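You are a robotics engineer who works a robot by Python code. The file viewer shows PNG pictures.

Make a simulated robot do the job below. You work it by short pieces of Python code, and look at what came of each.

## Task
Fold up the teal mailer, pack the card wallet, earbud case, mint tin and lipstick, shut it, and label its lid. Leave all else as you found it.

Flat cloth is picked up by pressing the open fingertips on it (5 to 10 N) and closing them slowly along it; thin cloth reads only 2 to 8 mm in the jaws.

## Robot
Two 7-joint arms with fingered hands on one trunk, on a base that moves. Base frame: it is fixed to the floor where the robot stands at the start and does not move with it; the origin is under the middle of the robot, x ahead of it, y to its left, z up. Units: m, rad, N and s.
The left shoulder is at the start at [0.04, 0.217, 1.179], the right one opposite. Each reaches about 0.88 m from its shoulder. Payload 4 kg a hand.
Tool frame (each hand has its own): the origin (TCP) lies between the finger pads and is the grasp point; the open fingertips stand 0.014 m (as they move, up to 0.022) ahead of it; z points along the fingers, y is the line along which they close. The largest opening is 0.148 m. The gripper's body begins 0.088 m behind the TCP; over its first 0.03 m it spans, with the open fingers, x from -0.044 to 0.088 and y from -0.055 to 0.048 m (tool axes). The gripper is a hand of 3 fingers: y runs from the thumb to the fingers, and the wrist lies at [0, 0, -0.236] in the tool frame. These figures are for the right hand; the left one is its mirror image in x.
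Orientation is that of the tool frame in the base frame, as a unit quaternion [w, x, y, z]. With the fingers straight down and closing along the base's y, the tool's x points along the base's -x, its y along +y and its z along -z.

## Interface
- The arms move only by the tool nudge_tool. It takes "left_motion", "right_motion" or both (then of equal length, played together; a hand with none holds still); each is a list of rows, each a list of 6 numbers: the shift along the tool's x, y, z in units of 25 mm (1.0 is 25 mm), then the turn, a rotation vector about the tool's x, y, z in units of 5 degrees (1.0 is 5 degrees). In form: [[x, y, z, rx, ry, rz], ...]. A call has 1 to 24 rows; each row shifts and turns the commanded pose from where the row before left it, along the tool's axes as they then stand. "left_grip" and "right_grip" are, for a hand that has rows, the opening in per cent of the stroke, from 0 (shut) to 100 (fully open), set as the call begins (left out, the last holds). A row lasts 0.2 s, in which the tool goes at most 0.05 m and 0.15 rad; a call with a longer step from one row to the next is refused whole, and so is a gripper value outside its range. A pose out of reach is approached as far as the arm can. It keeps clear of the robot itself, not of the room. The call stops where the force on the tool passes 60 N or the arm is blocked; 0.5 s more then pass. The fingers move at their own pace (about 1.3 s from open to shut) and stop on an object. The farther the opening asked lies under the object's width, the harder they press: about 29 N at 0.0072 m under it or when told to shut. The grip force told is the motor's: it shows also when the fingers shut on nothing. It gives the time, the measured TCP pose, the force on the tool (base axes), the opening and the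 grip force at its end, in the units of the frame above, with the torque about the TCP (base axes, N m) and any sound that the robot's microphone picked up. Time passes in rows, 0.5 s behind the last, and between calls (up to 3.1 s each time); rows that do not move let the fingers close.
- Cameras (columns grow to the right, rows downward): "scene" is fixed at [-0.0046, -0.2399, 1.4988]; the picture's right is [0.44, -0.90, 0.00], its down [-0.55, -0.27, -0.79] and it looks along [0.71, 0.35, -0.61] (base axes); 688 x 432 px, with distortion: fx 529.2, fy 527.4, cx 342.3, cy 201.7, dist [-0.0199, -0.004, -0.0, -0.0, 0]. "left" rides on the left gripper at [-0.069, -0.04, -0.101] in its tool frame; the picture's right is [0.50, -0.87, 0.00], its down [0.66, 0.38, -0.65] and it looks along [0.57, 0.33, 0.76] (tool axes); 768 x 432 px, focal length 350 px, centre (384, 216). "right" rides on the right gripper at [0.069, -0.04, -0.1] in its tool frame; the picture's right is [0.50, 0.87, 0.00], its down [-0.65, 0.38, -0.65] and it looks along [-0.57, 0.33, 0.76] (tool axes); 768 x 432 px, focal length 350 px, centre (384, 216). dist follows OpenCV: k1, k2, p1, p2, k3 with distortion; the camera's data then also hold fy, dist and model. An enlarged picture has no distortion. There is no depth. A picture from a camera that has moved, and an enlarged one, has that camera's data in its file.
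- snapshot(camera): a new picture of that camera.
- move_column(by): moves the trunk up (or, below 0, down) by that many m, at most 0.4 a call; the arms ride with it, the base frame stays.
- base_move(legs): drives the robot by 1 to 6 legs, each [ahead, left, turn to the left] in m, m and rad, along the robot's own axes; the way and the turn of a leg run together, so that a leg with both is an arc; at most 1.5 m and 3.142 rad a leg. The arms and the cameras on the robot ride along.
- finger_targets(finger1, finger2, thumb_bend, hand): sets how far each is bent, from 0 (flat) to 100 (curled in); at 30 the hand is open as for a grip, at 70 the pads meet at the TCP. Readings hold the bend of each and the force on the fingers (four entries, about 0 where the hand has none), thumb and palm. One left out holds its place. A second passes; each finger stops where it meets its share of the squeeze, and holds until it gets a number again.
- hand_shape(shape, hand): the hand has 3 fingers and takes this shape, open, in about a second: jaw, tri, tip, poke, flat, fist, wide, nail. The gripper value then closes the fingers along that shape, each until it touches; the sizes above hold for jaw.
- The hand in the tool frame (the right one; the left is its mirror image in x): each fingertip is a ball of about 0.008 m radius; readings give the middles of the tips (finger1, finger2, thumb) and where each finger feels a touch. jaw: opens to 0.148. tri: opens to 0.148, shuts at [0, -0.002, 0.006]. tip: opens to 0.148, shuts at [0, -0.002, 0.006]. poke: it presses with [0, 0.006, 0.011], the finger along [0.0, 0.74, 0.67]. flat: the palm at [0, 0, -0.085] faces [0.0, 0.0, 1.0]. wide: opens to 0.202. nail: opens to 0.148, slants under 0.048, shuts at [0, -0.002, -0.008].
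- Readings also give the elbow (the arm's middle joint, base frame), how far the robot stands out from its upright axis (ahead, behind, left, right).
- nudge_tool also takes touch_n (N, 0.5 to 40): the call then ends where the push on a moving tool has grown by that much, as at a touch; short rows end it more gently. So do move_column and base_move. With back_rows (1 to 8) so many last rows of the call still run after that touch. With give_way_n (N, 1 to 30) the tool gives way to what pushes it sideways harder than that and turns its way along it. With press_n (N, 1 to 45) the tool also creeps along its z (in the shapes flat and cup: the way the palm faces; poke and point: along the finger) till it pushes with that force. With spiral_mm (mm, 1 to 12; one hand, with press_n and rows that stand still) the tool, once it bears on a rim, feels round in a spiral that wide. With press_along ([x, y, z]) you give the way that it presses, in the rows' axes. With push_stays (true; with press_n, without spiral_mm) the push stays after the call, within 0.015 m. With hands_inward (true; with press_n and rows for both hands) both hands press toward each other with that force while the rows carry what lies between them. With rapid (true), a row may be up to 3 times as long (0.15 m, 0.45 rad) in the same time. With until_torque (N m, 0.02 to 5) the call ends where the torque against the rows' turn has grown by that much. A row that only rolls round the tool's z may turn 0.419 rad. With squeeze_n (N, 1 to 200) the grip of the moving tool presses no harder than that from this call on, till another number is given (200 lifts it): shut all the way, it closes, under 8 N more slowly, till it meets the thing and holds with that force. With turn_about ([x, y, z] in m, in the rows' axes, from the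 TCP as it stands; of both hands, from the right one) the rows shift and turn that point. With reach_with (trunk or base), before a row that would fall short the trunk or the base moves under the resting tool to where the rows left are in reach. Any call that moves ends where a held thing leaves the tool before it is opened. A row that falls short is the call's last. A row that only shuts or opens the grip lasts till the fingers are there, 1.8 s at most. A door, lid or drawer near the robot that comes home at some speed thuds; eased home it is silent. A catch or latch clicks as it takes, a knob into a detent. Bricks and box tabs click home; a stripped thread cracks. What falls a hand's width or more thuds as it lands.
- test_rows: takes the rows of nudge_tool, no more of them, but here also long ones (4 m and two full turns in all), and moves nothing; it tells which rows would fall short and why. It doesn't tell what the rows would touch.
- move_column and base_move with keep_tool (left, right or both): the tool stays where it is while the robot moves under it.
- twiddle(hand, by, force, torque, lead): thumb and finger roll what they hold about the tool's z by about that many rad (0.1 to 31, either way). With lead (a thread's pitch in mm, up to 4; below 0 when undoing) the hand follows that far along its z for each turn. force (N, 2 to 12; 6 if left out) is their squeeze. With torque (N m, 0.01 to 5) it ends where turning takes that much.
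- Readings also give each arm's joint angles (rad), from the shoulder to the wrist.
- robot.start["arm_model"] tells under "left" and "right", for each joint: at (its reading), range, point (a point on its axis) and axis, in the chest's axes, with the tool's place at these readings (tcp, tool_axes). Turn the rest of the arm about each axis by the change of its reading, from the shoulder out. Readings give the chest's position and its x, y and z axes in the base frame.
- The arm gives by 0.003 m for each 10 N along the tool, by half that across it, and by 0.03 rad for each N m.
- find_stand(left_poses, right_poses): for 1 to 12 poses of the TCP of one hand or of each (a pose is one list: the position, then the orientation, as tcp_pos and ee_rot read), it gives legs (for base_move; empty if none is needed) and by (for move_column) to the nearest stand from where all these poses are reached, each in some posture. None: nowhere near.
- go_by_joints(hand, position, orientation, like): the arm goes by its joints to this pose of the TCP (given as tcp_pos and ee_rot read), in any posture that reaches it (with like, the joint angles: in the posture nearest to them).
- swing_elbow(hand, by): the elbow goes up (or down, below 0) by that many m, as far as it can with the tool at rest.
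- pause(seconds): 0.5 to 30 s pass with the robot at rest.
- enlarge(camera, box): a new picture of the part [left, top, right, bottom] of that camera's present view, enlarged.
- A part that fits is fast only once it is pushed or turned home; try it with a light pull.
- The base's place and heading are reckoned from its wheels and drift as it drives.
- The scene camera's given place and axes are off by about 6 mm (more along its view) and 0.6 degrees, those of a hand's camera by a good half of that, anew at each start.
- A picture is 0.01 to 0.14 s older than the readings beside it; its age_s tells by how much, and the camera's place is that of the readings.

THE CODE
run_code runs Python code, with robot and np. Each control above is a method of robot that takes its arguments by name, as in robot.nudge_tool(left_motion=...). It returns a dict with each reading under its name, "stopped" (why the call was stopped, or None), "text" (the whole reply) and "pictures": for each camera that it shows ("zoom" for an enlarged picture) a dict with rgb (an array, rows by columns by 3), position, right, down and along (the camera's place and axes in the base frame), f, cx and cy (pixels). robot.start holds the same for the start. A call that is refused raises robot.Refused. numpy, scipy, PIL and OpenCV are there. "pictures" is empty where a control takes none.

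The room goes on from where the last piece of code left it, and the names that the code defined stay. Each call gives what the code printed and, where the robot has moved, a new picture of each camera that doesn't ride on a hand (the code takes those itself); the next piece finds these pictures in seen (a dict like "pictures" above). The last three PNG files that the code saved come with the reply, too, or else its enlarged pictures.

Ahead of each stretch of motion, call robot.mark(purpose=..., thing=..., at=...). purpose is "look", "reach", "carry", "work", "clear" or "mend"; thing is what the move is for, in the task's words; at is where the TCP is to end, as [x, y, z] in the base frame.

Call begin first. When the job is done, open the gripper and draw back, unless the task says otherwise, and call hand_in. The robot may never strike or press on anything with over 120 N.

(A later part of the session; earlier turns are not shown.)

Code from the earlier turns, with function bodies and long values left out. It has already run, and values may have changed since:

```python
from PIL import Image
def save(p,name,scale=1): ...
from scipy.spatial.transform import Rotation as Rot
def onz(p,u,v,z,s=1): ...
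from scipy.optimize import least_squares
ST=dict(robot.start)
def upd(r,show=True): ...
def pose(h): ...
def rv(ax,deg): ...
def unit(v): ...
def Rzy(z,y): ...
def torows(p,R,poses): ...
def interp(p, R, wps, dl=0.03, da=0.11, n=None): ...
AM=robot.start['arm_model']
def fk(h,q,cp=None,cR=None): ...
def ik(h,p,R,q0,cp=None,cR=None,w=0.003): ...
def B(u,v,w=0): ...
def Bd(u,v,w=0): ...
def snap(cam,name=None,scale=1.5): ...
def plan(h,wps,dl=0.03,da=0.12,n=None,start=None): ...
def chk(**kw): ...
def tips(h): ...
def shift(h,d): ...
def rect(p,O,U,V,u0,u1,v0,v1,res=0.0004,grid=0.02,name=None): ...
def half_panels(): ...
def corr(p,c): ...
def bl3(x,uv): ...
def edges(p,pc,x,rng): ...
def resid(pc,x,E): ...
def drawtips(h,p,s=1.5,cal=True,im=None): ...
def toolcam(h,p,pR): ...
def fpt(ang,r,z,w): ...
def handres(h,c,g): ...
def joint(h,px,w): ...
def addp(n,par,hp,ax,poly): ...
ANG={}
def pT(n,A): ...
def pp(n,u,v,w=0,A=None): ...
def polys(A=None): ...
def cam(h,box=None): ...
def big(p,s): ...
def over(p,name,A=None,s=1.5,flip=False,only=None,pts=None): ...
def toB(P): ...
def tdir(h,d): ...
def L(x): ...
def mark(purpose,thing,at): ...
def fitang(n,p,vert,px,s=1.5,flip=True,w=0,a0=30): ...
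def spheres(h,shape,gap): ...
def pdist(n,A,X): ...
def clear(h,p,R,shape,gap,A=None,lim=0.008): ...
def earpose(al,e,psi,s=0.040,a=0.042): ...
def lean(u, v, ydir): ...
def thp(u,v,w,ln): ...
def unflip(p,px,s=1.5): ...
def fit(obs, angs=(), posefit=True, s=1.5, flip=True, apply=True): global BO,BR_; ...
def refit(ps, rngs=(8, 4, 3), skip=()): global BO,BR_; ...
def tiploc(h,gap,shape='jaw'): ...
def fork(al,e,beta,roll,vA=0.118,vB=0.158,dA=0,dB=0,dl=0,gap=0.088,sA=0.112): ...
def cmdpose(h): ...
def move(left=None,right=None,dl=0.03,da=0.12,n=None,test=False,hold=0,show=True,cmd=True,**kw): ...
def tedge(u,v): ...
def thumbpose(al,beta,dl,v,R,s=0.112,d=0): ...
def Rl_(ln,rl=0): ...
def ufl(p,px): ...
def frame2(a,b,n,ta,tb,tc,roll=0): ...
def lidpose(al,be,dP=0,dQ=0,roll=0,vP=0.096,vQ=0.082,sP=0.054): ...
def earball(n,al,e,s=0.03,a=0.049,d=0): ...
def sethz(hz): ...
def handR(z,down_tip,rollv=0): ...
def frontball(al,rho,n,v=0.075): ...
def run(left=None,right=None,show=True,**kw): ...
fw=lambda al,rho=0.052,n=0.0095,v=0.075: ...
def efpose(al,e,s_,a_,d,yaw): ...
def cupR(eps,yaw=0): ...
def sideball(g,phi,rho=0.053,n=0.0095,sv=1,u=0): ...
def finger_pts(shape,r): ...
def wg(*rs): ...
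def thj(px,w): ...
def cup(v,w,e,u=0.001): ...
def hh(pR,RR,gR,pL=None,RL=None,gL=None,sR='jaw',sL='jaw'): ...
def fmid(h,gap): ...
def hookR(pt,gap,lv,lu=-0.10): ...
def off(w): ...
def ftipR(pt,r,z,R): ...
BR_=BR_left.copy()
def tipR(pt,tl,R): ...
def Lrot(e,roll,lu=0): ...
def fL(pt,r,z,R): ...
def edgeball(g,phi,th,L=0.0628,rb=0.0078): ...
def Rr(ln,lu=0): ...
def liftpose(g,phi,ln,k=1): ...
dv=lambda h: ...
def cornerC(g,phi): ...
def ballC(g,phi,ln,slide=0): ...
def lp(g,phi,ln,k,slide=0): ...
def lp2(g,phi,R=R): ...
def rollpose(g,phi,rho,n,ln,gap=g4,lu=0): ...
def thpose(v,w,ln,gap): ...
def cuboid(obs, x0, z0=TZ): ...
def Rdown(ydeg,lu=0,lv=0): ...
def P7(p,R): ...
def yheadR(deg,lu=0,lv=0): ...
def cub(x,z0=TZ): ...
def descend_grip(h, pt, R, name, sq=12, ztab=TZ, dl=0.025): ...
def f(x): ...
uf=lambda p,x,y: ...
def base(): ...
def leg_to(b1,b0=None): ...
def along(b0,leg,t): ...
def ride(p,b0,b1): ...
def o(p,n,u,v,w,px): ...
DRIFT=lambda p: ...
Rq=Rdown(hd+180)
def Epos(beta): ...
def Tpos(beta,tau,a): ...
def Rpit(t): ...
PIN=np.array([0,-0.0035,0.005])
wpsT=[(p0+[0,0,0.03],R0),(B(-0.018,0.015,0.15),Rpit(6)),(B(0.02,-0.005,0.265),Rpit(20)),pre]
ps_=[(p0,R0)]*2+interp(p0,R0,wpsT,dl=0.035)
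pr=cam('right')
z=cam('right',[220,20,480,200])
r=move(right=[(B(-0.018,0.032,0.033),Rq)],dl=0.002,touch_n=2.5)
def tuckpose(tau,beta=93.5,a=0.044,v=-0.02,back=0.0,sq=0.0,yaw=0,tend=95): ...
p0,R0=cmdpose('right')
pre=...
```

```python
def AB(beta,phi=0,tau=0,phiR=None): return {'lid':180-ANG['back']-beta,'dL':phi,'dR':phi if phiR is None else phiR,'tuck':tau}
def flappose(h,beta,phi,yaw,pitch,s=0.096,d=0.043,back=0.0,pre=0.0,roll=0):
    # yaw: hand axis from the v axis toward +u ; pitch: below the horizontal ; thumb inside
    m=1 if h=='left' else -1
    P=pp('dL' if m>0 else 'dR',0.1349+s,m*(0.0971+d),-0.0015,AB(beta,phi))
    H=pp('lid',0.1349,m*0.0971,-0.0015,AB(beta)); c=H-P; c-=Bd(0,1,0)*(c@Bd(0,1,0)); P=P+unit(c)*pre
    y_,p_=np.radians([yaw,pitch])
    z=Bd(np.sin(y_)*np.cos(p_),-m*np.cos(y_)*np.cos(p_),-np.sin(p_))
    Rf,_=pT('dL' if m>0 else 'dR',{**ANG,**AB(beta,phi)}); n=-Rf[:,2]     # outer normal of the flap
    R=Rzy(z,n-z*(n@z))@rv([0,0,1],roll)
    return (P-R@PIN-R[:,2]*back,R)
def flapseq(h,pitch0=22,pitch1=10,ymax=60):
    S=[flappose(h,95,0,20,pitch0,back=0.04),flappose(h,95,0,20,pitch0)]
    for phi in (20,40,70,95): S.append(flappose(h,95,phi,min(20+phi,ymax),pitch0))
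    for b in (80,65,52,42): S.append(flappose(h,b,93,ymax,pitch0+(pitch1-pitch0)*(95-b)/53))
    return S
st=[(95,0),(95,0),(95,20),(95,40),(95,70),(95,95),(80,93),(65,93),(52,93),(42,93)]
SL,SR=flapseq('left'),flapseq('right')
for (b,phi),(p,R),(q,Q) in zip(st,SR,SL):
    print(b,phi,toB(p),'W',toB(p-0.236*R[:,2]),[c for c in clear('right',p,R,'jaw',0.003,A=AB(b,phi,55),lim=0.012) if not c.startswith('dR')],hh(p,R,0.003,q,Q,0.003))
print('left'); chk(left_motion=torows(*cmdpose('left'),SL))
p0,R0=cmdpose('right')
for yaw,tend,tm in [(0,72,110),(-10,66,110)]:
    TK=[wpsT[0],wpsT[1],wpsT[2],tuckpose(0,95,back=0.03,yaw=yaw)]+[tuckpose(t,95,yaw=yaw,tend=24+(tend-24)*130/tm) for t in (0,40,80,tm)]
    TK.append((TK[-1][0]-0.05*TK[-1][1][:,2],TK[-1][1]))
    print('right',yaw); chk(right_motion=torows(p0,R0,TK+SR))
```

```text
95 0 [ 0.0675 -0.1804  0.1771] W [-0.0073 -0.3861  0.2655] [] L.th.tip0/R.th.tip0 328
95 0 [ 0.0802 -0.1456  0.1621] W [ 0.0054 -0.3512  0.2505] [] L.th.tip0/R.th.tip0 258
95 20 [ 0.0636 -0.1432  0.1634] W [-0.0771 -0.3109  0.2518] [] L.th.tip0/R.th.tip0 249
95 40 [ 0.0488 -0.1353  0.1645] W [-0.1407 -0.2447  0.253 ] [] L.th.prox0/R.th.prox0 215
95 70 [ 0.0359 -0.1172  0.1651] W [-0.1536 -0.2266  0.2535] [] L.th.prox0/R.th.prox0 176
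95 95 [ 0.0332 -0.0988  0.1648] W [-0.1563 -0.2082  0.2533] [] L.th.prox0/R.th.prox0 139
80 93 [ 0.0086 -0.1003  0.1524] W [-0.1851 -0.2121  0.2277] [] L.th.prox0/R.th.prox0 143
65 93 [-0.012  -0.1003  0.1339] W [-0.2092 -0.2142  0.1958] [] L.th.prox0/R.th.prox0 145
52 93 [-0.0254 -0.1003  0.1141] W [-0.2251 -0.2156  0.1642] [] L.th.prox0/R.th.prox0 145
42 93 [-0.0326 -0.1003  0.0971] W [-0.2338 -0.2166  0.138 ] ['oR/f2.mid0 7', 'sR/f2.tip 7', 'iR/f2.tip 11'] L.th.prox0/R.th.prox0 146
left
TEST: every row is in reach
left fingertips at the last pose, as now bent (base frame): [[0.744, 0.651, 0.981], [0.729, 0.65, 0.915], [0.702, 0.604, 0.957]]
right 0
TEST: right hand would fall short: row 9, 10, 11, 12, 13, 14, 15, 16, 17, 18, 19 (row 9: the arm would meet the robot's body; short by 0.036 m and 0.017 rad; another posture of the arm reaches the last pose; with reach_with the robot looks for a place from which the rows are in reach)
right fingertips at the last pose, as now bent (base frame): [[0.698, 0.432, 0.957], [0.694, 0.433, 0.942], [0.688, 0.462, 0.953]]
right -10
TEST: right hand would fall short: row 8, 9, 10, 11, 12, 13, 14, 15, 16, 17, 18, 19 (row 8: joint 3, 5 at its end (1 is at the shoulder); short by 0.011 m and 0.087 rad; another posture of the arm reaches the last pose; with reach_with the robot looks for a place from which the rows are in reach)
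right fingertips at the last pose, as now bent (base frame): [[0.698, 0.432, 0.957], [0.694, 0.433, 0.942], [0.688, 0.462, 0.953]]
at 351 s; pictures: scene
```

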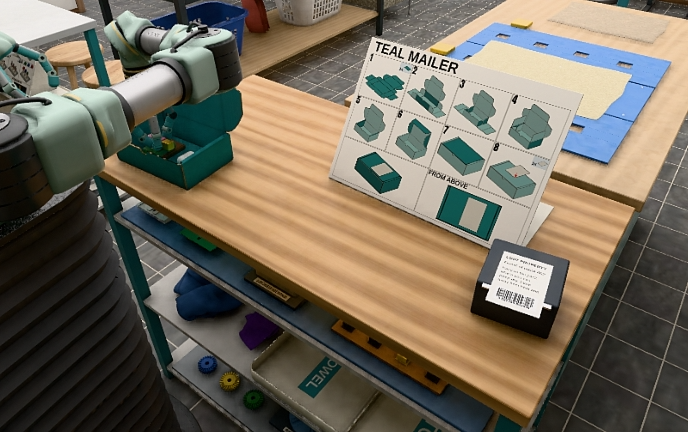

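```python
def sidepose(h,tau,beta=95,a=0.039,vv=0.080,yaw=10,pitch=8,lead=0,back=0.0,sq=0.0):
    m=1 if h=='left' else -1
    T=Tpos(beta,tau,a); ch=unit(np.array([0.069,0.0644])-T); T=T+ch*sq
    y_,p_=np.radians([yaw,pitch]); z=Bd(np.sin(y_)*np.cos(p_),-m*np.cos(y_)*np.cos(p_),-np.sin(p_))
    g=np.radians(beta-tau-lead); n=Bd(np.sin(g),0,np.cos(g)); R=Rzy(z,n-z*(n@z))
    return (B(T[0],m*vv,T[1])-R@PIN-R[:,2]*back,R)
def sideseq(h):
    return [sidepose(h,0,back=0.035),sidepose(h,0)]+[sidepose(h,t,yaw=10+20*t/135,pitch=8) for t in (35,70,105,135)]+[sidepose(h,110,yaw=30,back=0.06)]
for t in (0,35,70,105,120,135):
    p,R=sidepose('right',t,yaw=10+20*t/135); print(t,toB(p),[c for c in clear('right',p,R,'jaw',0.003,A=AB(95,0,t),lim=0.012)])
p0,R0=cmdpose('right')
TKR=sideseq('right'); mid=(B(-0.03,-0.08,0.17),Rzy(Bd(0.1,0.6,-0.8),Bd(-1,0.0,0)))
print('direct flap'); chk(right_motion=torows(p0,R0,[(B(-0.018,0.02,0.11),R0)]+SR))
print('side + flap'); chk(right_motion=torows(p0,R0,[(B(-0.018,0.02,0.11),R0)]+TKR+SR))
print('left side + flap'); chk(left_motion=torows(*cmdpose('left'),sideseq('left')+SL))
print(R0.T@TKR[0][1], Rot.from_matrix(R0.T@TKR[0][1]).as_rotvec())
```

```text
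0 [ 0.0867 -0.0855  0.2382] ['tuck/th.tip0 -2']
35 [ 0.0629 -0.0853  0.2352] ['tuck/th.tip0 -2']
70 [ 0.0452 -0.0847  0.2192] ['tuck/th.tip0 -3']
105 [ 0.0399 -0.0838  0.1962] ['tuck/th.tip0 -3']
120 [ 0.0421 -0.0833  0.1863] ['tuck/th.tip0 -4']
135 [ 0.0467 -0.0829  0.1772] ['tuck/th.tip0 -4']
direct flap
TEST: right hand would fall short: row 5, 6, 7, 8, 9, 10, 11 (row 5: joint 5 at its end (1 is at the shoulder); short by 0.008 m and 0.14 rad; another posture of the arm reaches the last pose; with reach_with the robot looks for a place from which the rows are in reach)
right fingertips at the last pose, as now bent (base frame): [[0.698, 0.432, 0.957], [0.694, 0.433, 0.942], [0.688, 0.462, 0.953]]
side + flap
TEST: right hand would fall short: row 2, 3, 4, 12, 13, 14, 15, 16, 17, 18 (row 2: joint 5 at its end (1 is at the shoulder); short by 0.108 m and 1.484 rad; another posture of the arm reaches the last pose; with reach_with the robot looks for a place from which the rows are in reach)
right fingertips at the last pose, as now bent (base frame): [[0.698, 0.432, 0.957], [0.694, 0.433, 0.942], [0.688, 0.462, 0.953]]
left side + flap
TEST: left hand would fall short: row 5, 6, 7 (row 5: the arm would meet the other arm; short by 0.017 m and 0.401 rad; another posture of the arm reaches the last pose; with reach_with the robot looks for a place from which the rows are in reach)
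left fingertips at the last pose, as now bent (base frame): [[0.744, 0.65, 0.981], [0.729, 0.65, 0.915], [0.702, 0.603, 0.957]]
[[-0.1221  0.1798 -0.9761]
 [-0.0907 -0.9814 -0.1694]
 [-0.9884  0.0679  0.1361]] [ 1.9511  0.1009 -2.2244]
at 351 s; pictures: scene
```

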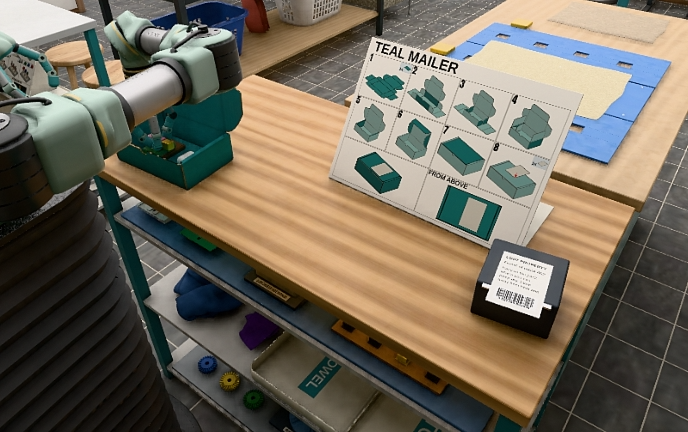

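```python
qR=np.array(ST['right_joint angles']); qL=np.array(ST['left_joint angles']); print(qR,qL,AM['left']['range'])
def ikw(h,p,R,q0,W):
    rg=np.array(AM[h]['range']); q0=np.array(q0,float); qs=np.clip(q0,rg[:,0]+0.031,rg[:,1]-0.031)
    def f(q):
        a,b,_=fk(h,q); return np.r_[a-p,0.2*Rot.from_matrix(b@R.T).as_rotvec(),np.array(W)*(q-q0)]
    s=least_squares(f,qs,bounds=(rg[:,0]+0.03,rg[:,1]-0.03),xtol=1e-6,ftol=1e-7); return s.x,np.linalg.norm(s.fun[:6])
for q0 in ([1.0,0.8,-1.0,1.5,-0.5,0.5,0.0],[0.6,0.6,-0.6,1.6,0.0,0.0,1.5],[0.6,0.6,-0.6,1.6,0.0,0.0,-1.5]):
    q=np.array(q0); print('seed',q0)
    for p,R in SR:
        q,e=ikw('right',p,R,q,[0.001]*7); print(q.round(2),round(e,4),'E',toB(fk('right',q)[2][3]).round(2))
print('left'); q=qL
for p,R in sideseq('left')+SL:
    q,e=ikw('left',p,R,q,[0.001]*7); print(q.round(2),round(e,4),'E',toB(fk('left',q)[2][3]).round(2))
print(np.degrees(Rot.from_matrix(pose('left')[1].T@sideseq('left')[0][1]).as_rotvec()))
```

```text
[ 1.539  0.037 -1.67   1.457 -2.145  1.765  0.935] [ 0.906  1.349 -0.628  2.429 -1.965  1.609  2.372] [[-1.15192, 2.96706], [-0.40143, 2.56563], [-2.56563, 2.56563], [0.03491, 2.51327], [-2.86234, 2.86234], [-2.86234, 2.86234], [-3.00197, 3.00197]]
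seed [1.0, 0.8, -1.0, 1.5, -0.5, 0.5, 0.0]
[ 2.04  0.86 -2.5   1.8   0.49  0.51  2.34] 0.0 E [-0.19 -0.53  0.42]
[ 1.93  0.8  -2.4   1.77  0.56  0.43  2.31] 0.0 E [-0.17 -0.51  0.4 ]
[ 1.6   0.98 -1.87  2.12  0.42 -0.41  2.85] 0.0 E [-0.2  -0.55  0.32]
[ 1.04  0.83 -1.2   2.36  0.66 -1.32  2.97] 0.0 E [-0.19 -0.51  0.2 ]
[ 0.8   0.67 -0.9   2.39  0.76 -1.53  2.97] 0.0 E [-0.2  -0.47  0.13]
[ 0.66  0.49 -0.71  2.39  0.8  -1.67  2.97] 0.0 E [-0.21 -0.42  0.08]
[ 0.56  0.51 -0.74  2.46  0.64 -1.59  2.93] 0.0 E [-0.24 -0.43  0.06]
[ 0.46  0.56 -0.81  2.48  0.42 -1.43  2.91] 0.0027 E [-0.27 -0.44  0.05]
[ 0.36  0.58 -0.85  2.48  0.22 -1.3   2.88] 0.0 E [-0.3  -0.45  0.04]
[ 0.29  0.6  -0.87  2.45  0.05 -1.16  2.87] 0.0 E [-0.32 -0.46  0.03]
seed [0.6, 0.6, -0.6, 1.6, 0.0, 0.0, 1.5]
[ 0.81  0.86 -0.63  1.8   2.08 -1.09  1.19] 0.0 E [-0.23 -0.53  0.17]
[ 0.83  0.77 -0.67  1.77  1.98 -1.06  1.22] 0.0 E [-0.21 -0.51  0.16]
[ 0.62  0.68 -0.48  2.12  1.32 -1.17  1.9 ] 0.0 E [-0.24 -0.49  0.1 ]
[ 0.54  0.44 -0.46  2.36  0.91 -1.64  2.41] 0.0 E [-0.24 -0.41  0.05]
[ 0.52  0.35 -0.45  2.39  0.9  -1.75  2.58] 0.0 E [-0.24 -0.38  0.04]
[ 0.5   0.26 -0.44  2.39  0.87 -1.81  2.71] 0.0 E [-0.24 -0.35  0.03]
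[ 0.39  0.29 -0.47  2.46  0.73 -1.68  2.63] 0.0 E [-0.28 -0.36  0.01]
[ 0.28  0.36 -0.54  2.48  0.54 -1.45  2.58] 0.0027 E [-0.31 -0.38 -0.  ]
[ 0.17  0.38 -0.57  2.48  0.37 -1.27  2.51] 0.0 E [-0.35 -0.39 -0.01]
[ 0.09  0.4  -0.58  2.45  0.24 -1.1   2.46] 0.0 E [-0.38 -0.4  -0.01]
seed [0.6, 0.6, -0.6, 1.6, 0.0, 0.0, -1.5]
[ 1.15  1.02 -1.17  1.8  -1.24  0.73 -2.6 ] 0.0 E [-0.22 -0.56  0.25]
[ 1.16  0.93 -1.22  1.77 -1.31  0.67 -2.52] 0.0 E [-0.2  -0.54  0.24]
[ 0.82  0.86 -0.81  2.12 -2.42  0.88 -1.58] 0.0 E [-0.23 -0.53  0.17]
[ 0.76  0.77 -0.74  2.27 -2.83  1.24 -1.35] 0.0312 E [-0.22 -0.51  0.14]
[ 0.83  0.77 -0.82  2.3  -2.83  1.26 -1.13] 0.0387 E [-0.21 -0.5   0.15]
[ 0.95  0.77 -0.95  2.28 -2.83  1.25 -0.89] 0.0442 E [-0.19 -0.5   0.18]
[ 0.36  0.47 -0.34  2.34 -2.83  1.29 -1.52] 0.0507 E [-0.29 -0.43  0.03]
[ 0.03 -0.04  0.    2.38 -2.83  1.32 -2.19] 0.0444 E [-0.4  -0.26 -0.04]
[-0.09 -0.3   0.11  2.4  -2.83  1.33 -2.52] 0.0308 E [-0.45 -0.17 -0.02]
[-0.14 -0.37  0.12  2.39 -2.83  1.3  -2.61] 0.0183 E [-0.47 -0.15 -0.02]
left
[ 1.37  0.87 -1.38  1.33 -0.63  1.18  2.97] 0.0 E [-0.23  0.43  0.28]
[ 1.41  0.82 -1.47  1.36 -0.54  1.07  2.97] 0.0 E [-0.21  0.42  0.29]
[ 1.29  0.92 -1.32  1.59 -0.63  0.85  2.56] 0.0 E [-0.25  0.44  0.26]
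[ 1.14  0.98 -1.19  1.76 -0.76  0.67  2.14] 0.0 E [-0.27  0.45  0.24]
[ 1.01  0.99 -1.1   1.85 -0.91  0.53  1.74] 0.0 E [-0.29  0.46  0.22]
[ 0.92  0.97 -1.04  1.88 -1.06  0.43  1.4 ] 0.0 E [-0.29  0.45  0.2 ]
[ 0.89  1.16 -0.99  1.96 -0.83  0.49  1.64] 0.0 E [-0.34  0.49  0.23]
[ 1.53  1.03 -1.7   1.49 -0.63  0.95  2.97] 0.0 E [-0.27  0.46  0.31]
[ 1.53  0.96 -1.76  1.49 -0.56  0.85  2.97] 0.0 E [-0.25  0.45  0.31]
[ 1.81  1.05 -2.15  1.91  0.02  0.1   2.97] 0.0 E [-0.28  0.47  0.36]
[ 1.49  1.09 -1.75  2.23  0.44 -0.69  2.97] 0.0 E [-0.29  0.47  0.3 ]
[ 1.2   1.06 -1.39  2.29  0.61 -0.85  2.97] 0.0 E [-0.29  0.47  0.26]
[ 0.94  0.96 -1.05  2.32  0.75 -1.03  2.97] 0.0 E [-0.29  0.45  0.2 ]
[ 0.78  0.99 -0.99  2.39  0.58 -0.98  2.97] 0.0 E [-0.32  0.45  0.18]
[ 0.6   1.   -0.93  2.42  0.38 -0.91  2.97] 0.0 E [-0.34  0.45  0.16]
[ 0.45  0.99 -0.89  2.41  0.17 -0.81  2.97] 0.0 E [-0.37  0.45  0.14]
[ 0.34  0.97 -0.85  2.38  0.01 -0.72  2.97] 0.0 E [-0.39  0.45  0.12]
[-29.9632 -55.9082 -87.9264]
at 351 s; pictures: none, as the robot has not moved
```

```python
cp0=list(ST['chest position']); ST['chest position']=[cp0[0],cp0[1],cp0[2]+0.10]
q=np.array([0.8,0.8,-0.8,1.6,1.8,-1.0,1.4]); QS=[]
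for p,R in SR:
    q,e=ikw('right',p,R,q,[0.001]*7); QS.append(q); print(q.round(2),round(e,4),'E',toB(fk('right',q)[2][3]).round(2))
for t in np.linspace(0,1,11):
    p,R,P=fk('right',qR+(QS[0]-qR)*t); print(round(t,1),toB(p).round(3),(BR_.T@R[:,2]).round(2),clear('right',p,R,'jaw',0.04,lim=0.02),hh(p,R,0.04,pose('left')[0]+[0,0,0.1],pose('left')[1],0.0625,sL='wide'))
print('left'); q=qL
for p,R in sideseq('left')+SL:
    q,e=ikw('left',p,R,q,[0.001]*7); print(q.round(2),round(e,4),'E',toB(fk('left',q)[2][3]).round(2))
ST['chest position']=cp0
```

```text
[ 0.62  0.79 -0.6   1.69  2.06 -1.02  0.93] 0.0 E [-0.25 -0.51  0.22]
[ 0.64  0.7  -0.64  1.64  1.97 -1.    0.94] 0.0 E [-0.23 -0.49  0.21]
[ 0.37  0.55 -0.38  2.    1.26 -1.05  1.56] 0.0 E [-0.29 -0.45  0.14]
[ 0.21  0.24 -0.27  2.22  0.74 -1.34  1.9 ] 0.0 E [-0.34 -0.35  0.08]
[ 0.17  0.14 -0.25  2.25  0.71 -1.4   2.02] 0.0 E [-0.35 -0.32  0.07]
[ 0.16  0.04 -0.24  2.25  0.68 -1.44  2.12] 0.0 E [-0.35 -0.28  0.07]
[ 0.04  0.07 -0.26  2.29  0.61 -1.26  2.02] 0.0 E [-0.4  -0.29  0.06]
[-0.07  0.1  -0.28  2.28  0.53 -1.03  1.91] 0.0 E [-0.44 -0.31  0.06]
[-0.15  0.13 -0.3   2.23  0.47 -0.82  1.81] 0.0 E [-0.46 -0.32  0.06]
[-0.19  0.15 -0.32  2.17  0.42 -0.64  1.73] 0.0 E [-0.48 -0.33  0.06]
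0.0 [-0.02   0.031  0.146] [ 0.01  0.   -1.  ] [] L.f2.tip0/R.f2.prox 135
0.1 [-0.084  0.084  0.165] [-0.32  0.35 -0.88] [] L.f2.tip0/R.f2.prox0 82
0.2 [-0.111  0.126  0.23 ] [-0.49  0.67 -0.56] [] L.f1.tip0/R.f2.tip0 44
0.3 [-0.086  0.141  0.312] [-0.43  0.89 -0.15] [] L.f2.tip0/R.th.tip0 54
0.4 [-0.015  0.119  0.377] [-0.17  0.97  0.19] [] L.f2.mid/R.f1.tip0 133
0.5 [0.074 0.064 0.397] [0.19 0.92 0.34] [] L.f2.tip0/R.cam 207
0.6 [ 0.15  -0.006  0.369] [0.5  0.82 0.28] [] L.f2.tip0/R.cam 261
0.7 [ 0.188 -0.074  0.306] [0.68 0.73 0.08] [] L.f2.tip0/R.cam 313
0.8 [ 0.181 -0.126  0.238] [ 0.68  0.71 -0.16] [] L.f2.tip0/R.cam 356
0.9 [ 0.136 -0.159  0.19 ] [ 0.54  0.77 -0.33] ['dR/th.mid 6'] L.f2.tip0/R.cam 391
1.0 [ 0.068 -0.18   0.177] [ 0.32  0.87 -0.37] [] L.f2.tip0/R.th.tip0 393
left
[ 0.91  0.71 -0.8   1.22 -1.15  1.4   2.97] 0.0 E [-0.24  0.39  0.26]
[ 0.99  0.7  -0.98  1.25 -0.99  1.24  2.97] 0.0 E [-0.22  0.39  0.28]
[ 0.84  0.77 -0.85  1.48 -1.06  1.05  2.54] 0.0 E [-0.26  0.4   0.25]
[ 0.69  0.8  -0.74  1.64 -1.15  0.9   2.09] 0.0 E [-0.29  0.41  0.23]
[ 0.56  0.78 -0.66  1.71 -1.25  0.79  1.62] 0.0 E [-0.32  0.41  0.21]
[ 0.49  0.74 -0.62  1.72 -1.34  0.72  1.18] 0.0 E [-0.33  0.4   0.19]
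[ 0.41  0.92 -0.55  1.82 -1.17  0.72  1.54] 0.0 E [-0.37  0.44  0.22]
[ 0.98  0.94 -1.11  1.37 -1.02  1.08  2.97] 0.0 E [-0.28  0.44  0.3 ]
[ 1.04  0.88 -1.26  1.36 -0.93  0.96  2.97] 0.0 E [-0.26  0.43  0.31]
[ 1.31  1.04 -1.78  1.79 -0.23  0.12  2.97] 0.0 E [-0.28  0.46  0.36]
[ 1.05  1.04 -1.53  2.1   0.14 -0.61  2.97] 0.0 E [-0.3   0.46  0.32]
[ 0.87  1.   -1.31  2.16  0.27 -0.71  2.97] 0.0 E [-0.31  0.46  0.29]
[ 0.72  0.93 -1.11  2.18  0.39 -0.8   2.97] 0.0 E [-0.31  0.44  0.25]
[ 0.55  0.94 -1.03  2.22  0.2  -0.74  2.97] 0.0 E [-0.35  0.44  0.23]
[ 0.37  0.92 -0.94  2.21 -0.   -0.64  2.97] 0.0 E [-0.38  0.44  0.21]
[ 0.22  0.88 -0.85  2.17 -0.2  -0.52  2.97] 0.0 E [-0.41  0.43  0.19]
[ 0.11  0.83 -0.77  2.12 -0.36 -0.41  2.96] 0.0 E [-0.43  0.41  0.17]
at 351 s; pictures: none, as the robot has not moved
```

```python
def swing(R0,R1,t,extra=0):
    # axis swings by the short way, the roll goes by the chosen winding
    z0,z1=R0[:,2],R1[:,2]; ax=np.cross(z0,z1); an=np.degrees(np.arctan2(np.linalg.norm(ax),z0@z1))
    S=rv(ax,an) if an>1e-6 else np.eye(3); D=(S@R0).T@R1; ro=np.degrees(np.arctan2(D[1,0],D[0,0]))+360*extra
    swing.ro=ro; swing.an=an
    return (rv(ax,an*t) if an>1e-6 else np.eye(3))@R0@rv([0,0,1],ro*t)
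p0,R0=cmdpose('right'); swing(R0,SR[0][1],1); print(swing.ro,swing.an)
for ex in (0,1,-1):
    swing(R0,SR[0][1],1,ex)
    if abs(swing.ro)>260: continue
    A_=B(-0.02,0.02,0.12); M_=B(-0.07,-0.13,0.17)
    W=[(A_,R0)]+[((1-t)**2*A_+2*t*(1-t)*M_+t*t*SR[0][0],swing(R0,SR[0][1],t,ex)) for t in np.linspace(0,1,7)[1:]]
    print('roll',swing.ro); chk(right_motion=torows(p0,R0,W+SR[1:]))
```

```text
-162.75871820038913 68.12206593835764
roll -162.75871820038913
TEST: every row is in reach
right fingertips at the last pose, as now bent (base frame): [[0.698, 0.432, 0.957], [0.694, 0.433, 0.942], [0.688, 0.462, 0.953]]
roll 197.24128179961087
TEST: every row is in reach
right fingertips at the last pose, as now bent (base frame): [[0.698, 0.432, 0.957], [0.694, 0.433, 0.942], [0.688, 0.462, 0.953]]
at 351 s; pictures: scene
```

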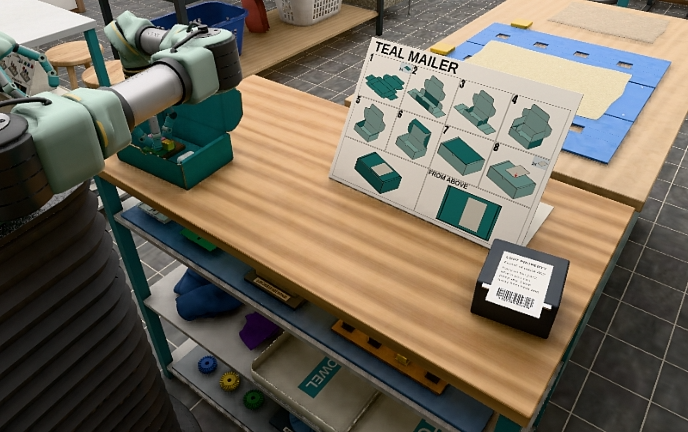

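```python
p0,R0=cmdpose('right')
mark('clear','lipstick',p0+[0,0,0.08])
r=run(right=[(p0,R0),(p0,R0),(p0+[0,0,0.003],R0)],right_grip=28,show=False); print(r['stopped'],ST['right_fingertips'],ST['right_finger forces'])
assert not r['stopped']
r=upd(robot.move_column(by=0.08))
print(toB(pose('right')[0]),toB(cmdpose('right')[0]),toB(pose('left')[0]),toB(cmdpose('left')[0]),ST['chest position'])
pr=cam('right'); over(pr,'a.png',flip=True); pl=cam('left'); over(pl,'b.png',flip=True)
```

```text
None [[0.0238, 0.0132, 0.0051], [-0.0243, 0.0136, 0.0053], [0.0001, -0.0292, 0.0057]] [0.0, 0.0, 0.0, 0.0, 0.0, 0.0]
t 354.3 stopped: None
  left [0.6267 0.7715 1.0953] F [1.0, 0.1, 0.1] T [0.01, 0.02, 0.01] gap 0.0625 gf 0.0 ff [0.0, 0.0, 0.0, 0.1, 0.0, 0.0]
  right [0.7243 0.5687 0.9793] F [0.5, -0.1, 1.1] T [0.01, -0.03, 0.02] gap 0.0424 gf 0.0 ff [0.0, 0.1, 0.0, 0.0, 0.1, 0.0]
[-0.0177  0.0326  0.1248] [-0.0191  0.0321  0.1259] [-0.1447  0.2184  0.2408] [-0.1437  0.2187  0.2414] [0.2433, 0.545, 1.2577]
at 354 s; pictures: scene, a.png, b.png
```

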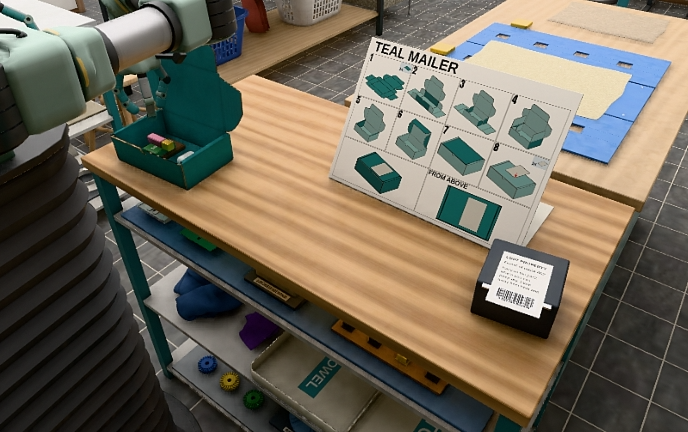

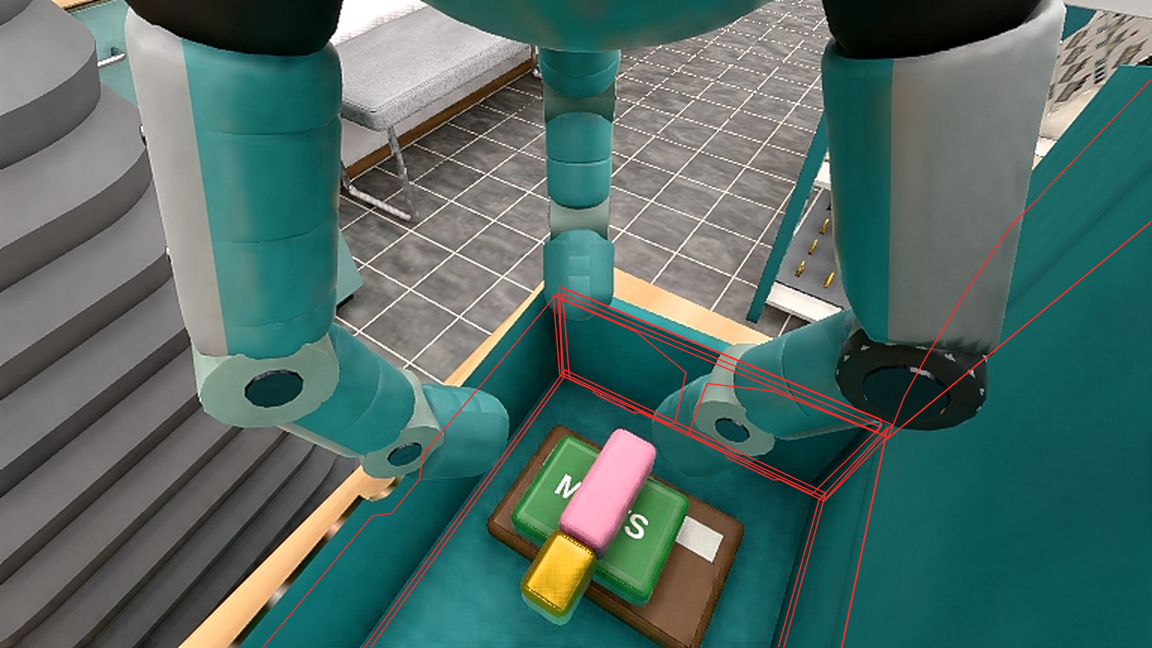

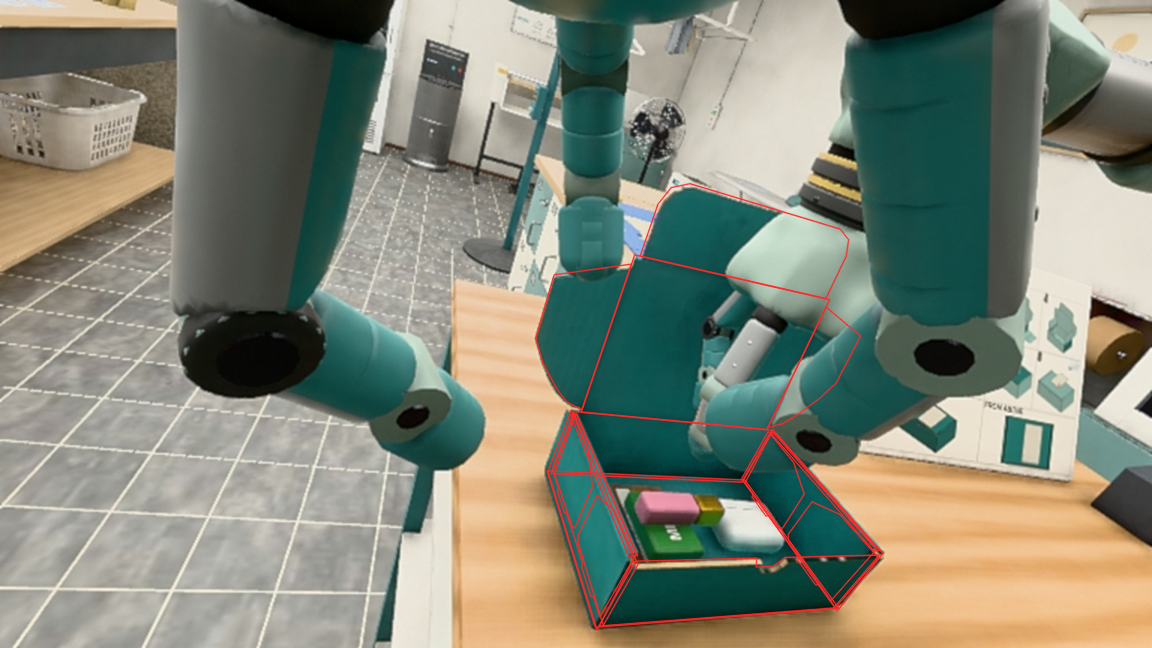

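```python
def bez(P,t):
    P=[np.array(x,float) for x in P]
    while len(P)>1: P=[a+(b-a)*t for a,b in zip(P,P[1:])]
    return P[0]
p0,R0=cmdpose('right'); q0,Q0=cmdpose('left')
preR=flappose('right',95,0,20,22,back=0.06); preL=sidepose('left',0,back=0.04)
n=24
PR=[(bez([p0,B(-0.07,-0.06,0.17),B(-0.02,-0.22,0.19),preR[0]],t),swing(R0,preR[1],t*0.96,1)) for t in np.arange(1,n+1)/n]; print(swing.ro,swing.an)
ease=lambda t:min(1,t)
PL=[(bez([q0,B(-0.03,0.23,0.255),B(0.06,0.19,0.255),preL[0]],t),swing(Q0,preL[1],t)) for t in np.arange(1,n+1)/n]; print(swing.ro,swing.an)
for (p,R),(q,Q) in zip(PR,PL):
    c=clear('right',p,R,'jaw',0.044,lim=0.012); d=clear('left',q,Q,'jaw',0.06,lim=0.012); e=hh(p,R,0.044,q,Q,0.06)
    if c or d or int(e.split()[-1])<40: print(toB(p),c,toB(q),d,e)
rows=np.array(torows(p0,R0,PR)); print(np.linalg.norm(rows[:,3:],axis=1).max()*np.radians(5))
chk(right_motion=torows(p0,R0,PR[3::4]+SR),left_motion=torows(q0,Q0,PL[3::4]+[PL[-1]]*len(SR)))
S2=sideseq('left')+SL
chk(right_motion=torows(p0,R0,PR[3::4]+[PR[-1]]*len(S2)),left_motion=torows(q0,Q0,PL[3::4]+S2))
```

```text
197.24128179961087 68.12206593835764
-96.72533440277404 56.66342867986146
0.14566949776224736
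TEST: right hand would fall short: row 9, 10, 11, 12, 13, 14, 15, 16 (row 9: joint 5, 7 at its end (1 is at the shoulder); short by 0.013 m and 0.262 rad; another posture of the arm reaches the last pose; with reach_with the robot looks for a place from which the rows are in reach)
left fingertips at the last pose, as now bent (base frame): [[0.857, 0.635, 1.13], [0.853, 0.645, 1.063], [0.796, 0.638, 1.1]]
right fingertips at the last pose, as now bent (base frame): [[0.706, 0.426, 0.971], [0.695, 0.43, 0.924], [0.686, 0.468, 0.955]]
TEST: every row is in reach
left fingertips at the last pose, as now bent (base frame): [[0.745, 0.651, 0.981], [0.729, 0.65, 0.915], [0.702, 0.604, 0.957]]
right fingertips at the last pose, as now bent (base frame): [[0.786, 0.338, 1.059], [0.784, 0.317, 1.015], [0.746, 0.345, 1.031]]
at 354 s; pictures: scene
```

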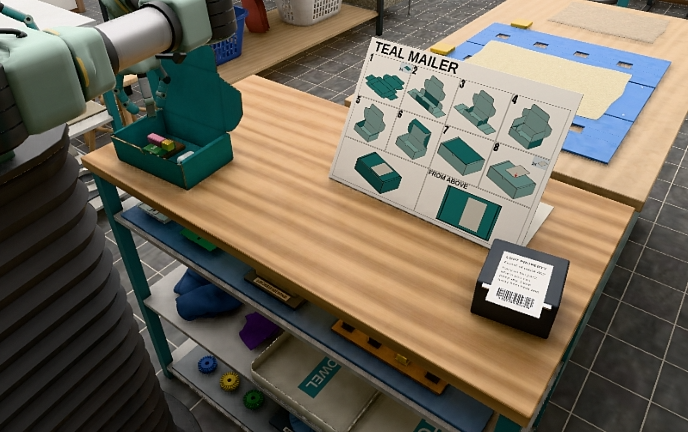

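```python
def flapseq(h,pitch0=22,pitch1=10,y0=20,ymax=60,beta=95):
    S=[flappose(h,beta,0,y0,pitch0,back=0.04),flappose(h,beta,0,y0,pitch0)]
    for phi in (10,20,30,40,70,95): S.append(flappose(h,beta,phi,min(max(y0,20+phi),ymax),pitch0))
    for b in (80,65,52,42): S.append(flappose(h,b,93,ymax,pitch0+(pitch1-pitch0)*(beta-b)/(beta-42)))
    return S
def short(**kw):
    t=robot.test_rows(**kw)['text']; return 'ok' if 'every row' in t else t[:130]
for ex in (1,0):
  for y0 in (20,30,38):
    for pit in (10,16,22,30):
        S=flapseq('right',pitch0=pit,y0=y0); pre=flappose('right',95,0,y0,pit,back=0.06)
        W=[(bez([p0,B(-0.07,-0.06,0.17),B(-0.02,-0.22,0.19),pre[0]],t),swing(R0,pre[1],t,ex)) for t in np.arange(1,9)/8]
        print(ex,round(swing.ro),y0,pit,short(right_motion=torows(p0,R0,W+S)))
```

```text
1 202 20 10 right hand would fall short: row 12, 13, 14, 15, 16, 17, 18, 19, 20 (row 12: the arm would meet the robot's body; short by 0.005 m
1 200 20 16 right hand would fall short: row 12, 13, 14, 15, 16, 17, 18, 19, 20 (row 12: joint 5, 7 at its end (1 is at the shoulder); short b
1 197 20 22 right hand would fall short: row 11, 12, 13, 14, 15, 16, 17, 18, 19, 20 (row 11: joint 5, 7 at its end (1 is at the shoulder); sho
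1 194 20 30 right hand would fall short: row 11, 12, 13, 14, 15, 16, 17, 18, 19, 20 (row 11: joint 5, 7 at its end (1 is at the shoulder); sho
1 210 30 10 right hand would fall short: row 12, 13, 14, 15, 16, 17, 18, 19, 20 (row 12: the arm would meet the robot's body; short by 0.005 m
1 207 30 16 right hand would fall short: row 12, 13, 14, 15, 16, 17, 18, 19, 20 (row 12: joint 5, 7 at its end (1 is at the shoulder); short b
1 203 30 22 right hand would fall short: row 10, 11, 12, 13, 14, 15, 16, 17, 18, 19, 20 (row 10: joint 5, 7 at its end (1 is at the shoulder);
1 199 30 30 right hand would fall short: row 8, 9, 10, 11, 12, 13, 14, 15, 16, 17, 18, 19, 20 (row 8: joint 5, 7 at its end (1 is at the shoul
1 217 38 10 right hand would fall short: row 10, 11, 12, 13, 14, 15, 16, 17, 18, 19, 20 (row 10: the arm would meet the robot's body; short by
1 212 38 16 right hand would fall short: row 8, 9, 10, 11, 12, 13, 14, 15, 16, 17, 18, 19, 20 (row 8: joint 5, 7 at its end (1 is at the shoul
1 207 38 22 right hand would fall short: row 8, 9, 10, 11, 12, 13, 14, 15, 16, 17, 18, 19, 20 (row 8: joint 5, 7 at its end (1 is at the shoul
1 202 38 30 right hand would fall short: row 8, 9, 10, 11, 12, 13, 14, 15, 16, 17, 18, 19, 20 (row 8: joint 5, 7 at its end (1 is at the shoul
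0 -158 20 10 right hand would fall short: row 15, 16, 17, 18, 19, 20 (row 15: joint 5 at its end (1 is at the shoulder); short by 0.024 m and 0
0 -160 20 16 ok
0 -163 20 22 ok
0 -166 20 30 ok
0 -150 30 10 ok
0 -153 30 16 ok
0 -157 30 22 ok
0 -161 30 30 right hand would fall short: row 14, 15, 16, 17, 18, 19, 20 (row 14: joint 5 at its end (1 is at the shoulder); short by 0.008 m a
0 -143 38 10 right hand would fall short: row 15, 16, 17, 18, 19, 20 (row 15: joint 5 at its end (1 is at the shoulder); short by 0.024 m and 0
0 -148 38 16 right hand would fall short: row 14, 15, 16, 17, 18, 19, 20 (row 14: joint 5 at its end (1 is at the shoulder); short by 0.006 m a
0 -153 38 22 right hand would fall short: row 14, 15, 16, 17, 18, 19, 20 (row 14: joint 5 at its end (1 is at the shoulder); short by 0.008 m a
0 -158 38 30 right hand would fall short: row 14, 15, 16, 17, 18, 19, 20 (row 14: joint 5 at its end (1 is at the shoulder); short by 0.008 m a
at 354 s; pictures: scene
```

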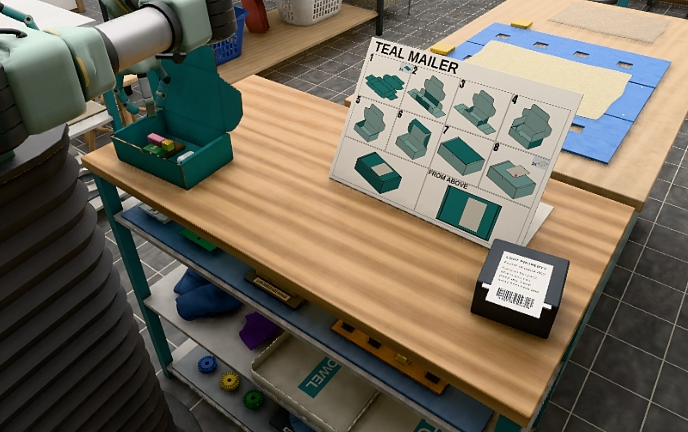

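```python
qR=np.array(ST['right_joint angles']); print(qR)
def jpath(h,qa,qb,gap=0.044,lim=0.04,A=None):
    for t in np.linspace(0,1,11):
        p,R,P=fk(h,qa+(qb-qa)*t); print(round(t,1),toB(p).round(3),(BR_.T@R[:,2]).round(2),'E',toB(P[3]).round(2),[c for c in clear(h,p,R,'jaw',gap,A=A,lim=lim)])
preR=flappose('right',95,0,22,22,back=0.075)
qT,e=ikw('right',*preR,[0.8,0.85,-0.8,1.7,1.85,-0.9,1.0],[0.001]*7); print(qT,e)
zI=Bd(np.sin(np.radians(25))*np.cos(np.radians(38)),np.cos(np.radians(25))*np.cos(np.radians(38)),-np.sin(np.radians(38)))
ax=np.cross(R0[:,2],zI); RI=rv(ax,np.degrees(np.arccos(R0[:,2]@zI)))@R0@rv([0,0,1],25)
pI=B(-0.035,-0.41,0.30)+0.236*zI; print(toB(pI))
qI,e=ikw('right',pI,RI,qR,[0.001]*7); print(qI,e)
jpath('right',qI,qT)
n=14
PR=[(bez([p0,B(-0.05,-0.06,0.14),B(-0.02,-0.2,0.16),pI],t),swing(R0,RI,t)) for t in np.arange(1,n+1)/n]
PL=[(bez([q0,B(-0.03,0.23,0.255),B(0.06,0.19,0.255),preL[0]],t),swing(Q0,preL[1],t)) for t in np.arange(1,n+1)/n]
for (p,R),(q,Q) in zip(PR,PL):
    c=clear('right',p,R,'jaw',0.044,lim=0.015); d=clear('left',q,Q,'jaw',0.06,lim=0.012); e=hh(p,R,0.044,q,Q,0.06)
    if c or d or int(e.split()[-1])<40: print(toB(p),c,toB(q),d,e)
chk(right_motion=torows(p0,R0,PR),left_motion=torows(q0,Q0,PL))
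```

```text
[ 1.548  0.04  -1.67   1.464 -2.136  1.768  0.937]
[ 0.6791  0.9515 -0.6923  1.7915  2.1279 -0.906   0.9237] 3.714053435158335e-06
[ 0.0436 -0.2415  0.1547]
[ 1.0141  1.0943 -1.1598  1.8464 -1.6039  0.8466  0.7662] 1.536601462918443e-05
0.0 [ 0.044 -0.241  0.155] [ 0.33  0.71 -0.62] E [-0.26 -0.58  0.31] []
0.1 [ 0.048 -0.206  0.207] [ 0.34  0.86 -0.39] E [-0.26 -0.58  0.31] []
0.2 [ 0.065 -0.195  0.26 ] [ 0.41  0.9  -0.16] E [-0.25 -0.57  0.3 ] []
0.3 [ 0.093 -0.205  0.299] [0.53 0.85 0.01] E [-0.25 -0.57  0.29] []
0.4 [ 0.125 -0.229  0.316] [0.65 0.75 0.09] E [-0.26 -0.57  0.29] []
0.5 [ 0.151 -0.254  0.308] [0.76 0.64 0.07] E [-0.26 -0.57  0.28] []
0.6 [ 0.166 -0.272  0.28 ] [ 0.82  0.57 -0.04] E [-0.26 -0.56  0.27] []
0.7 [ 0.163 -0.276  0.242] [ 0.81  0.56 -0.19] E [-0.26 -0.56  0.26] []
0.8 [ 0.141 -0.264  0.207] [ 0.72  0.61 -0.33] E [-0.26 -0.56  0.26] []
0.9 [ 0.103 -0.239  0.187] [ 0.55  0.73 -0.4 ] E [-0.26 -0.56  0.25] []
1.0 [ 0.054 -0.21   0.19 ] [ 0.35  0.86 -0.37] E [-0.27 -0.55  0.24] []
TEST: every row is in reach
left fingertips at the last pose, as now bent (base frame): [[0.857, 0.635, 1.13], [0.852, 0.645, 1.063], [0.796, 0.638, 1.1]]
right fingertips at the last pose, as now bent (base frame): [[0.728, 0.288, 0.985], [0.745, 0.312, 1.024], [0.772, 0.276, 1.004]]
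at 354 s; pictures: scene
```

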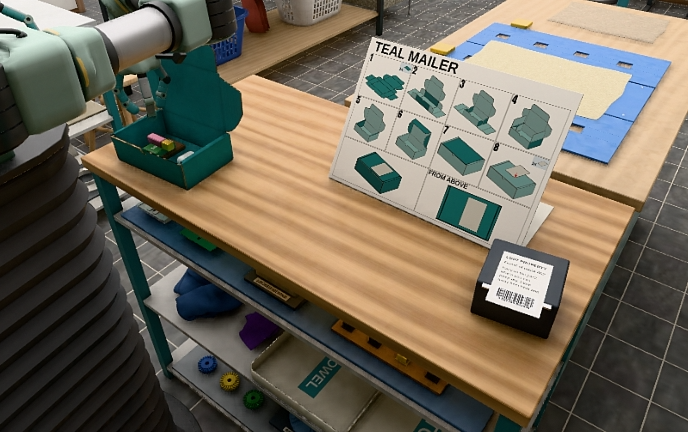

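```python
mark('reach','teal mailer',sidepose('left',0)[0])
r=run(right=PR,left=PL,left_grip=22,right_grip=30)
print(ST['right_joint angles'],ST['left_joint angles'],ST['left_fingertips'],toB(np.array(ST['left_elbow'])),toB(np.array(ST['right_elbow'])))
qI=np.array(ST['right_joint angles']); qT,e=ikw('right',*preR,[0.8,0.85,-0.8,1.7,1.85,-0.9,1.0],[0.001]*7); print(qT,e); jpath('right',qI,qT)
pl=cam('left'); over(pl,'a.png',flip=True); pr=cam('right'); over(pr,'b.png',flip=True)
```

```text
t 357.8 stopped: None
  left [0.8344 0.6451 1.0976] F [0.2, 0.4, 0.1] T [-0.02, -0.01, 0.01] gap 0.0446 gf 0.0 ff [0.0, 0.1, 0.1, 0.0, 0.1, 0.1]
  right [0.7455 0.2864 1.009 ] F [-0.2, 0.0, 0.0] T [-0.04, -0.01, 0.0] gap 0.0447 gf 0.0 ff [0.0, 0.0, 0.1, 0.1, 0.0, 0.0]
  | left joints allow a turn about the tool's z of: [5.934, 0.0]
  | right joints allow a turn about the tool's z of: [2.269, -3.665]
[0.976, 1.093, -1.101, 1.855, -1.625, 0.885, 0.761] [0.951, 0.756, -0.82, 1.276, -1.105, 1.375, 3.019] [[-0.026, 0.0154, 0.0058], [0.026, 0.0148, 0.006], [0.0001, -0.0299, 0.0062]] [-0.2432  0.4019  0.2604] [-0.2568 -0.5801  0.3095]
[ 0.6809  0.9508 -0.6951  1.7922  2.1234 -0.905   0.9263] 3.637355429654517e-06
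0.0 [ 0.04  -0.243  0.157] [ 0.33  0.72 -0.62] E [-0.26 -0.58  0.31] []
0.1 [ 0.043 -0.207  0.211] [ 0.33  0.86 -0.38] E [-0.26 -0.58  0.3 ] []
0.2 [ 0.06  -0.196  0.264] [ 0.4   0.91 -0.15] E [-0.26 -0.58  0.3 ] []
0.3 [ 0.088 -0.206  0.304] [0.51 0.86 0.03] E [-0.26 -0.57  0.29] []
0.4 [ 0.12  -0.229  0.322] [0.64 0.76 0.11] E [-0.26 -0.57  0.28] []
0.5 [ 0.148 -0.255  0.315] [0.76 0.65 0.09] E [-0.26 -0.57  0.28] []
0.6 [ 0.164 -0.274  0.286] [ 0.82  0.57 -0.02] E [-0.26 -0.57  0.27] []
0.7 [ 0.163 -0.277  0.247] [ 0.81  0.56 -0.17] E [-0.26 -0.56  0.26] []
0.8 [ 0.142 -0.265  0.21 ] [ 0.72  0.62 -0.32] E [-0.26 -0.56  0.26] []
0.9 [ 0.104 -0.239  0.188] [ 0.56  0.73 -0.4 ] E [-0.26 -0.56  0.25] []
1.0 [ 0.054 -0.21   0.19 ] [ 0.35  0.86 -0.37] E [-0.27 -0.56  0.24] []
at 358 s; pictures: scene, a.png, b.png
```

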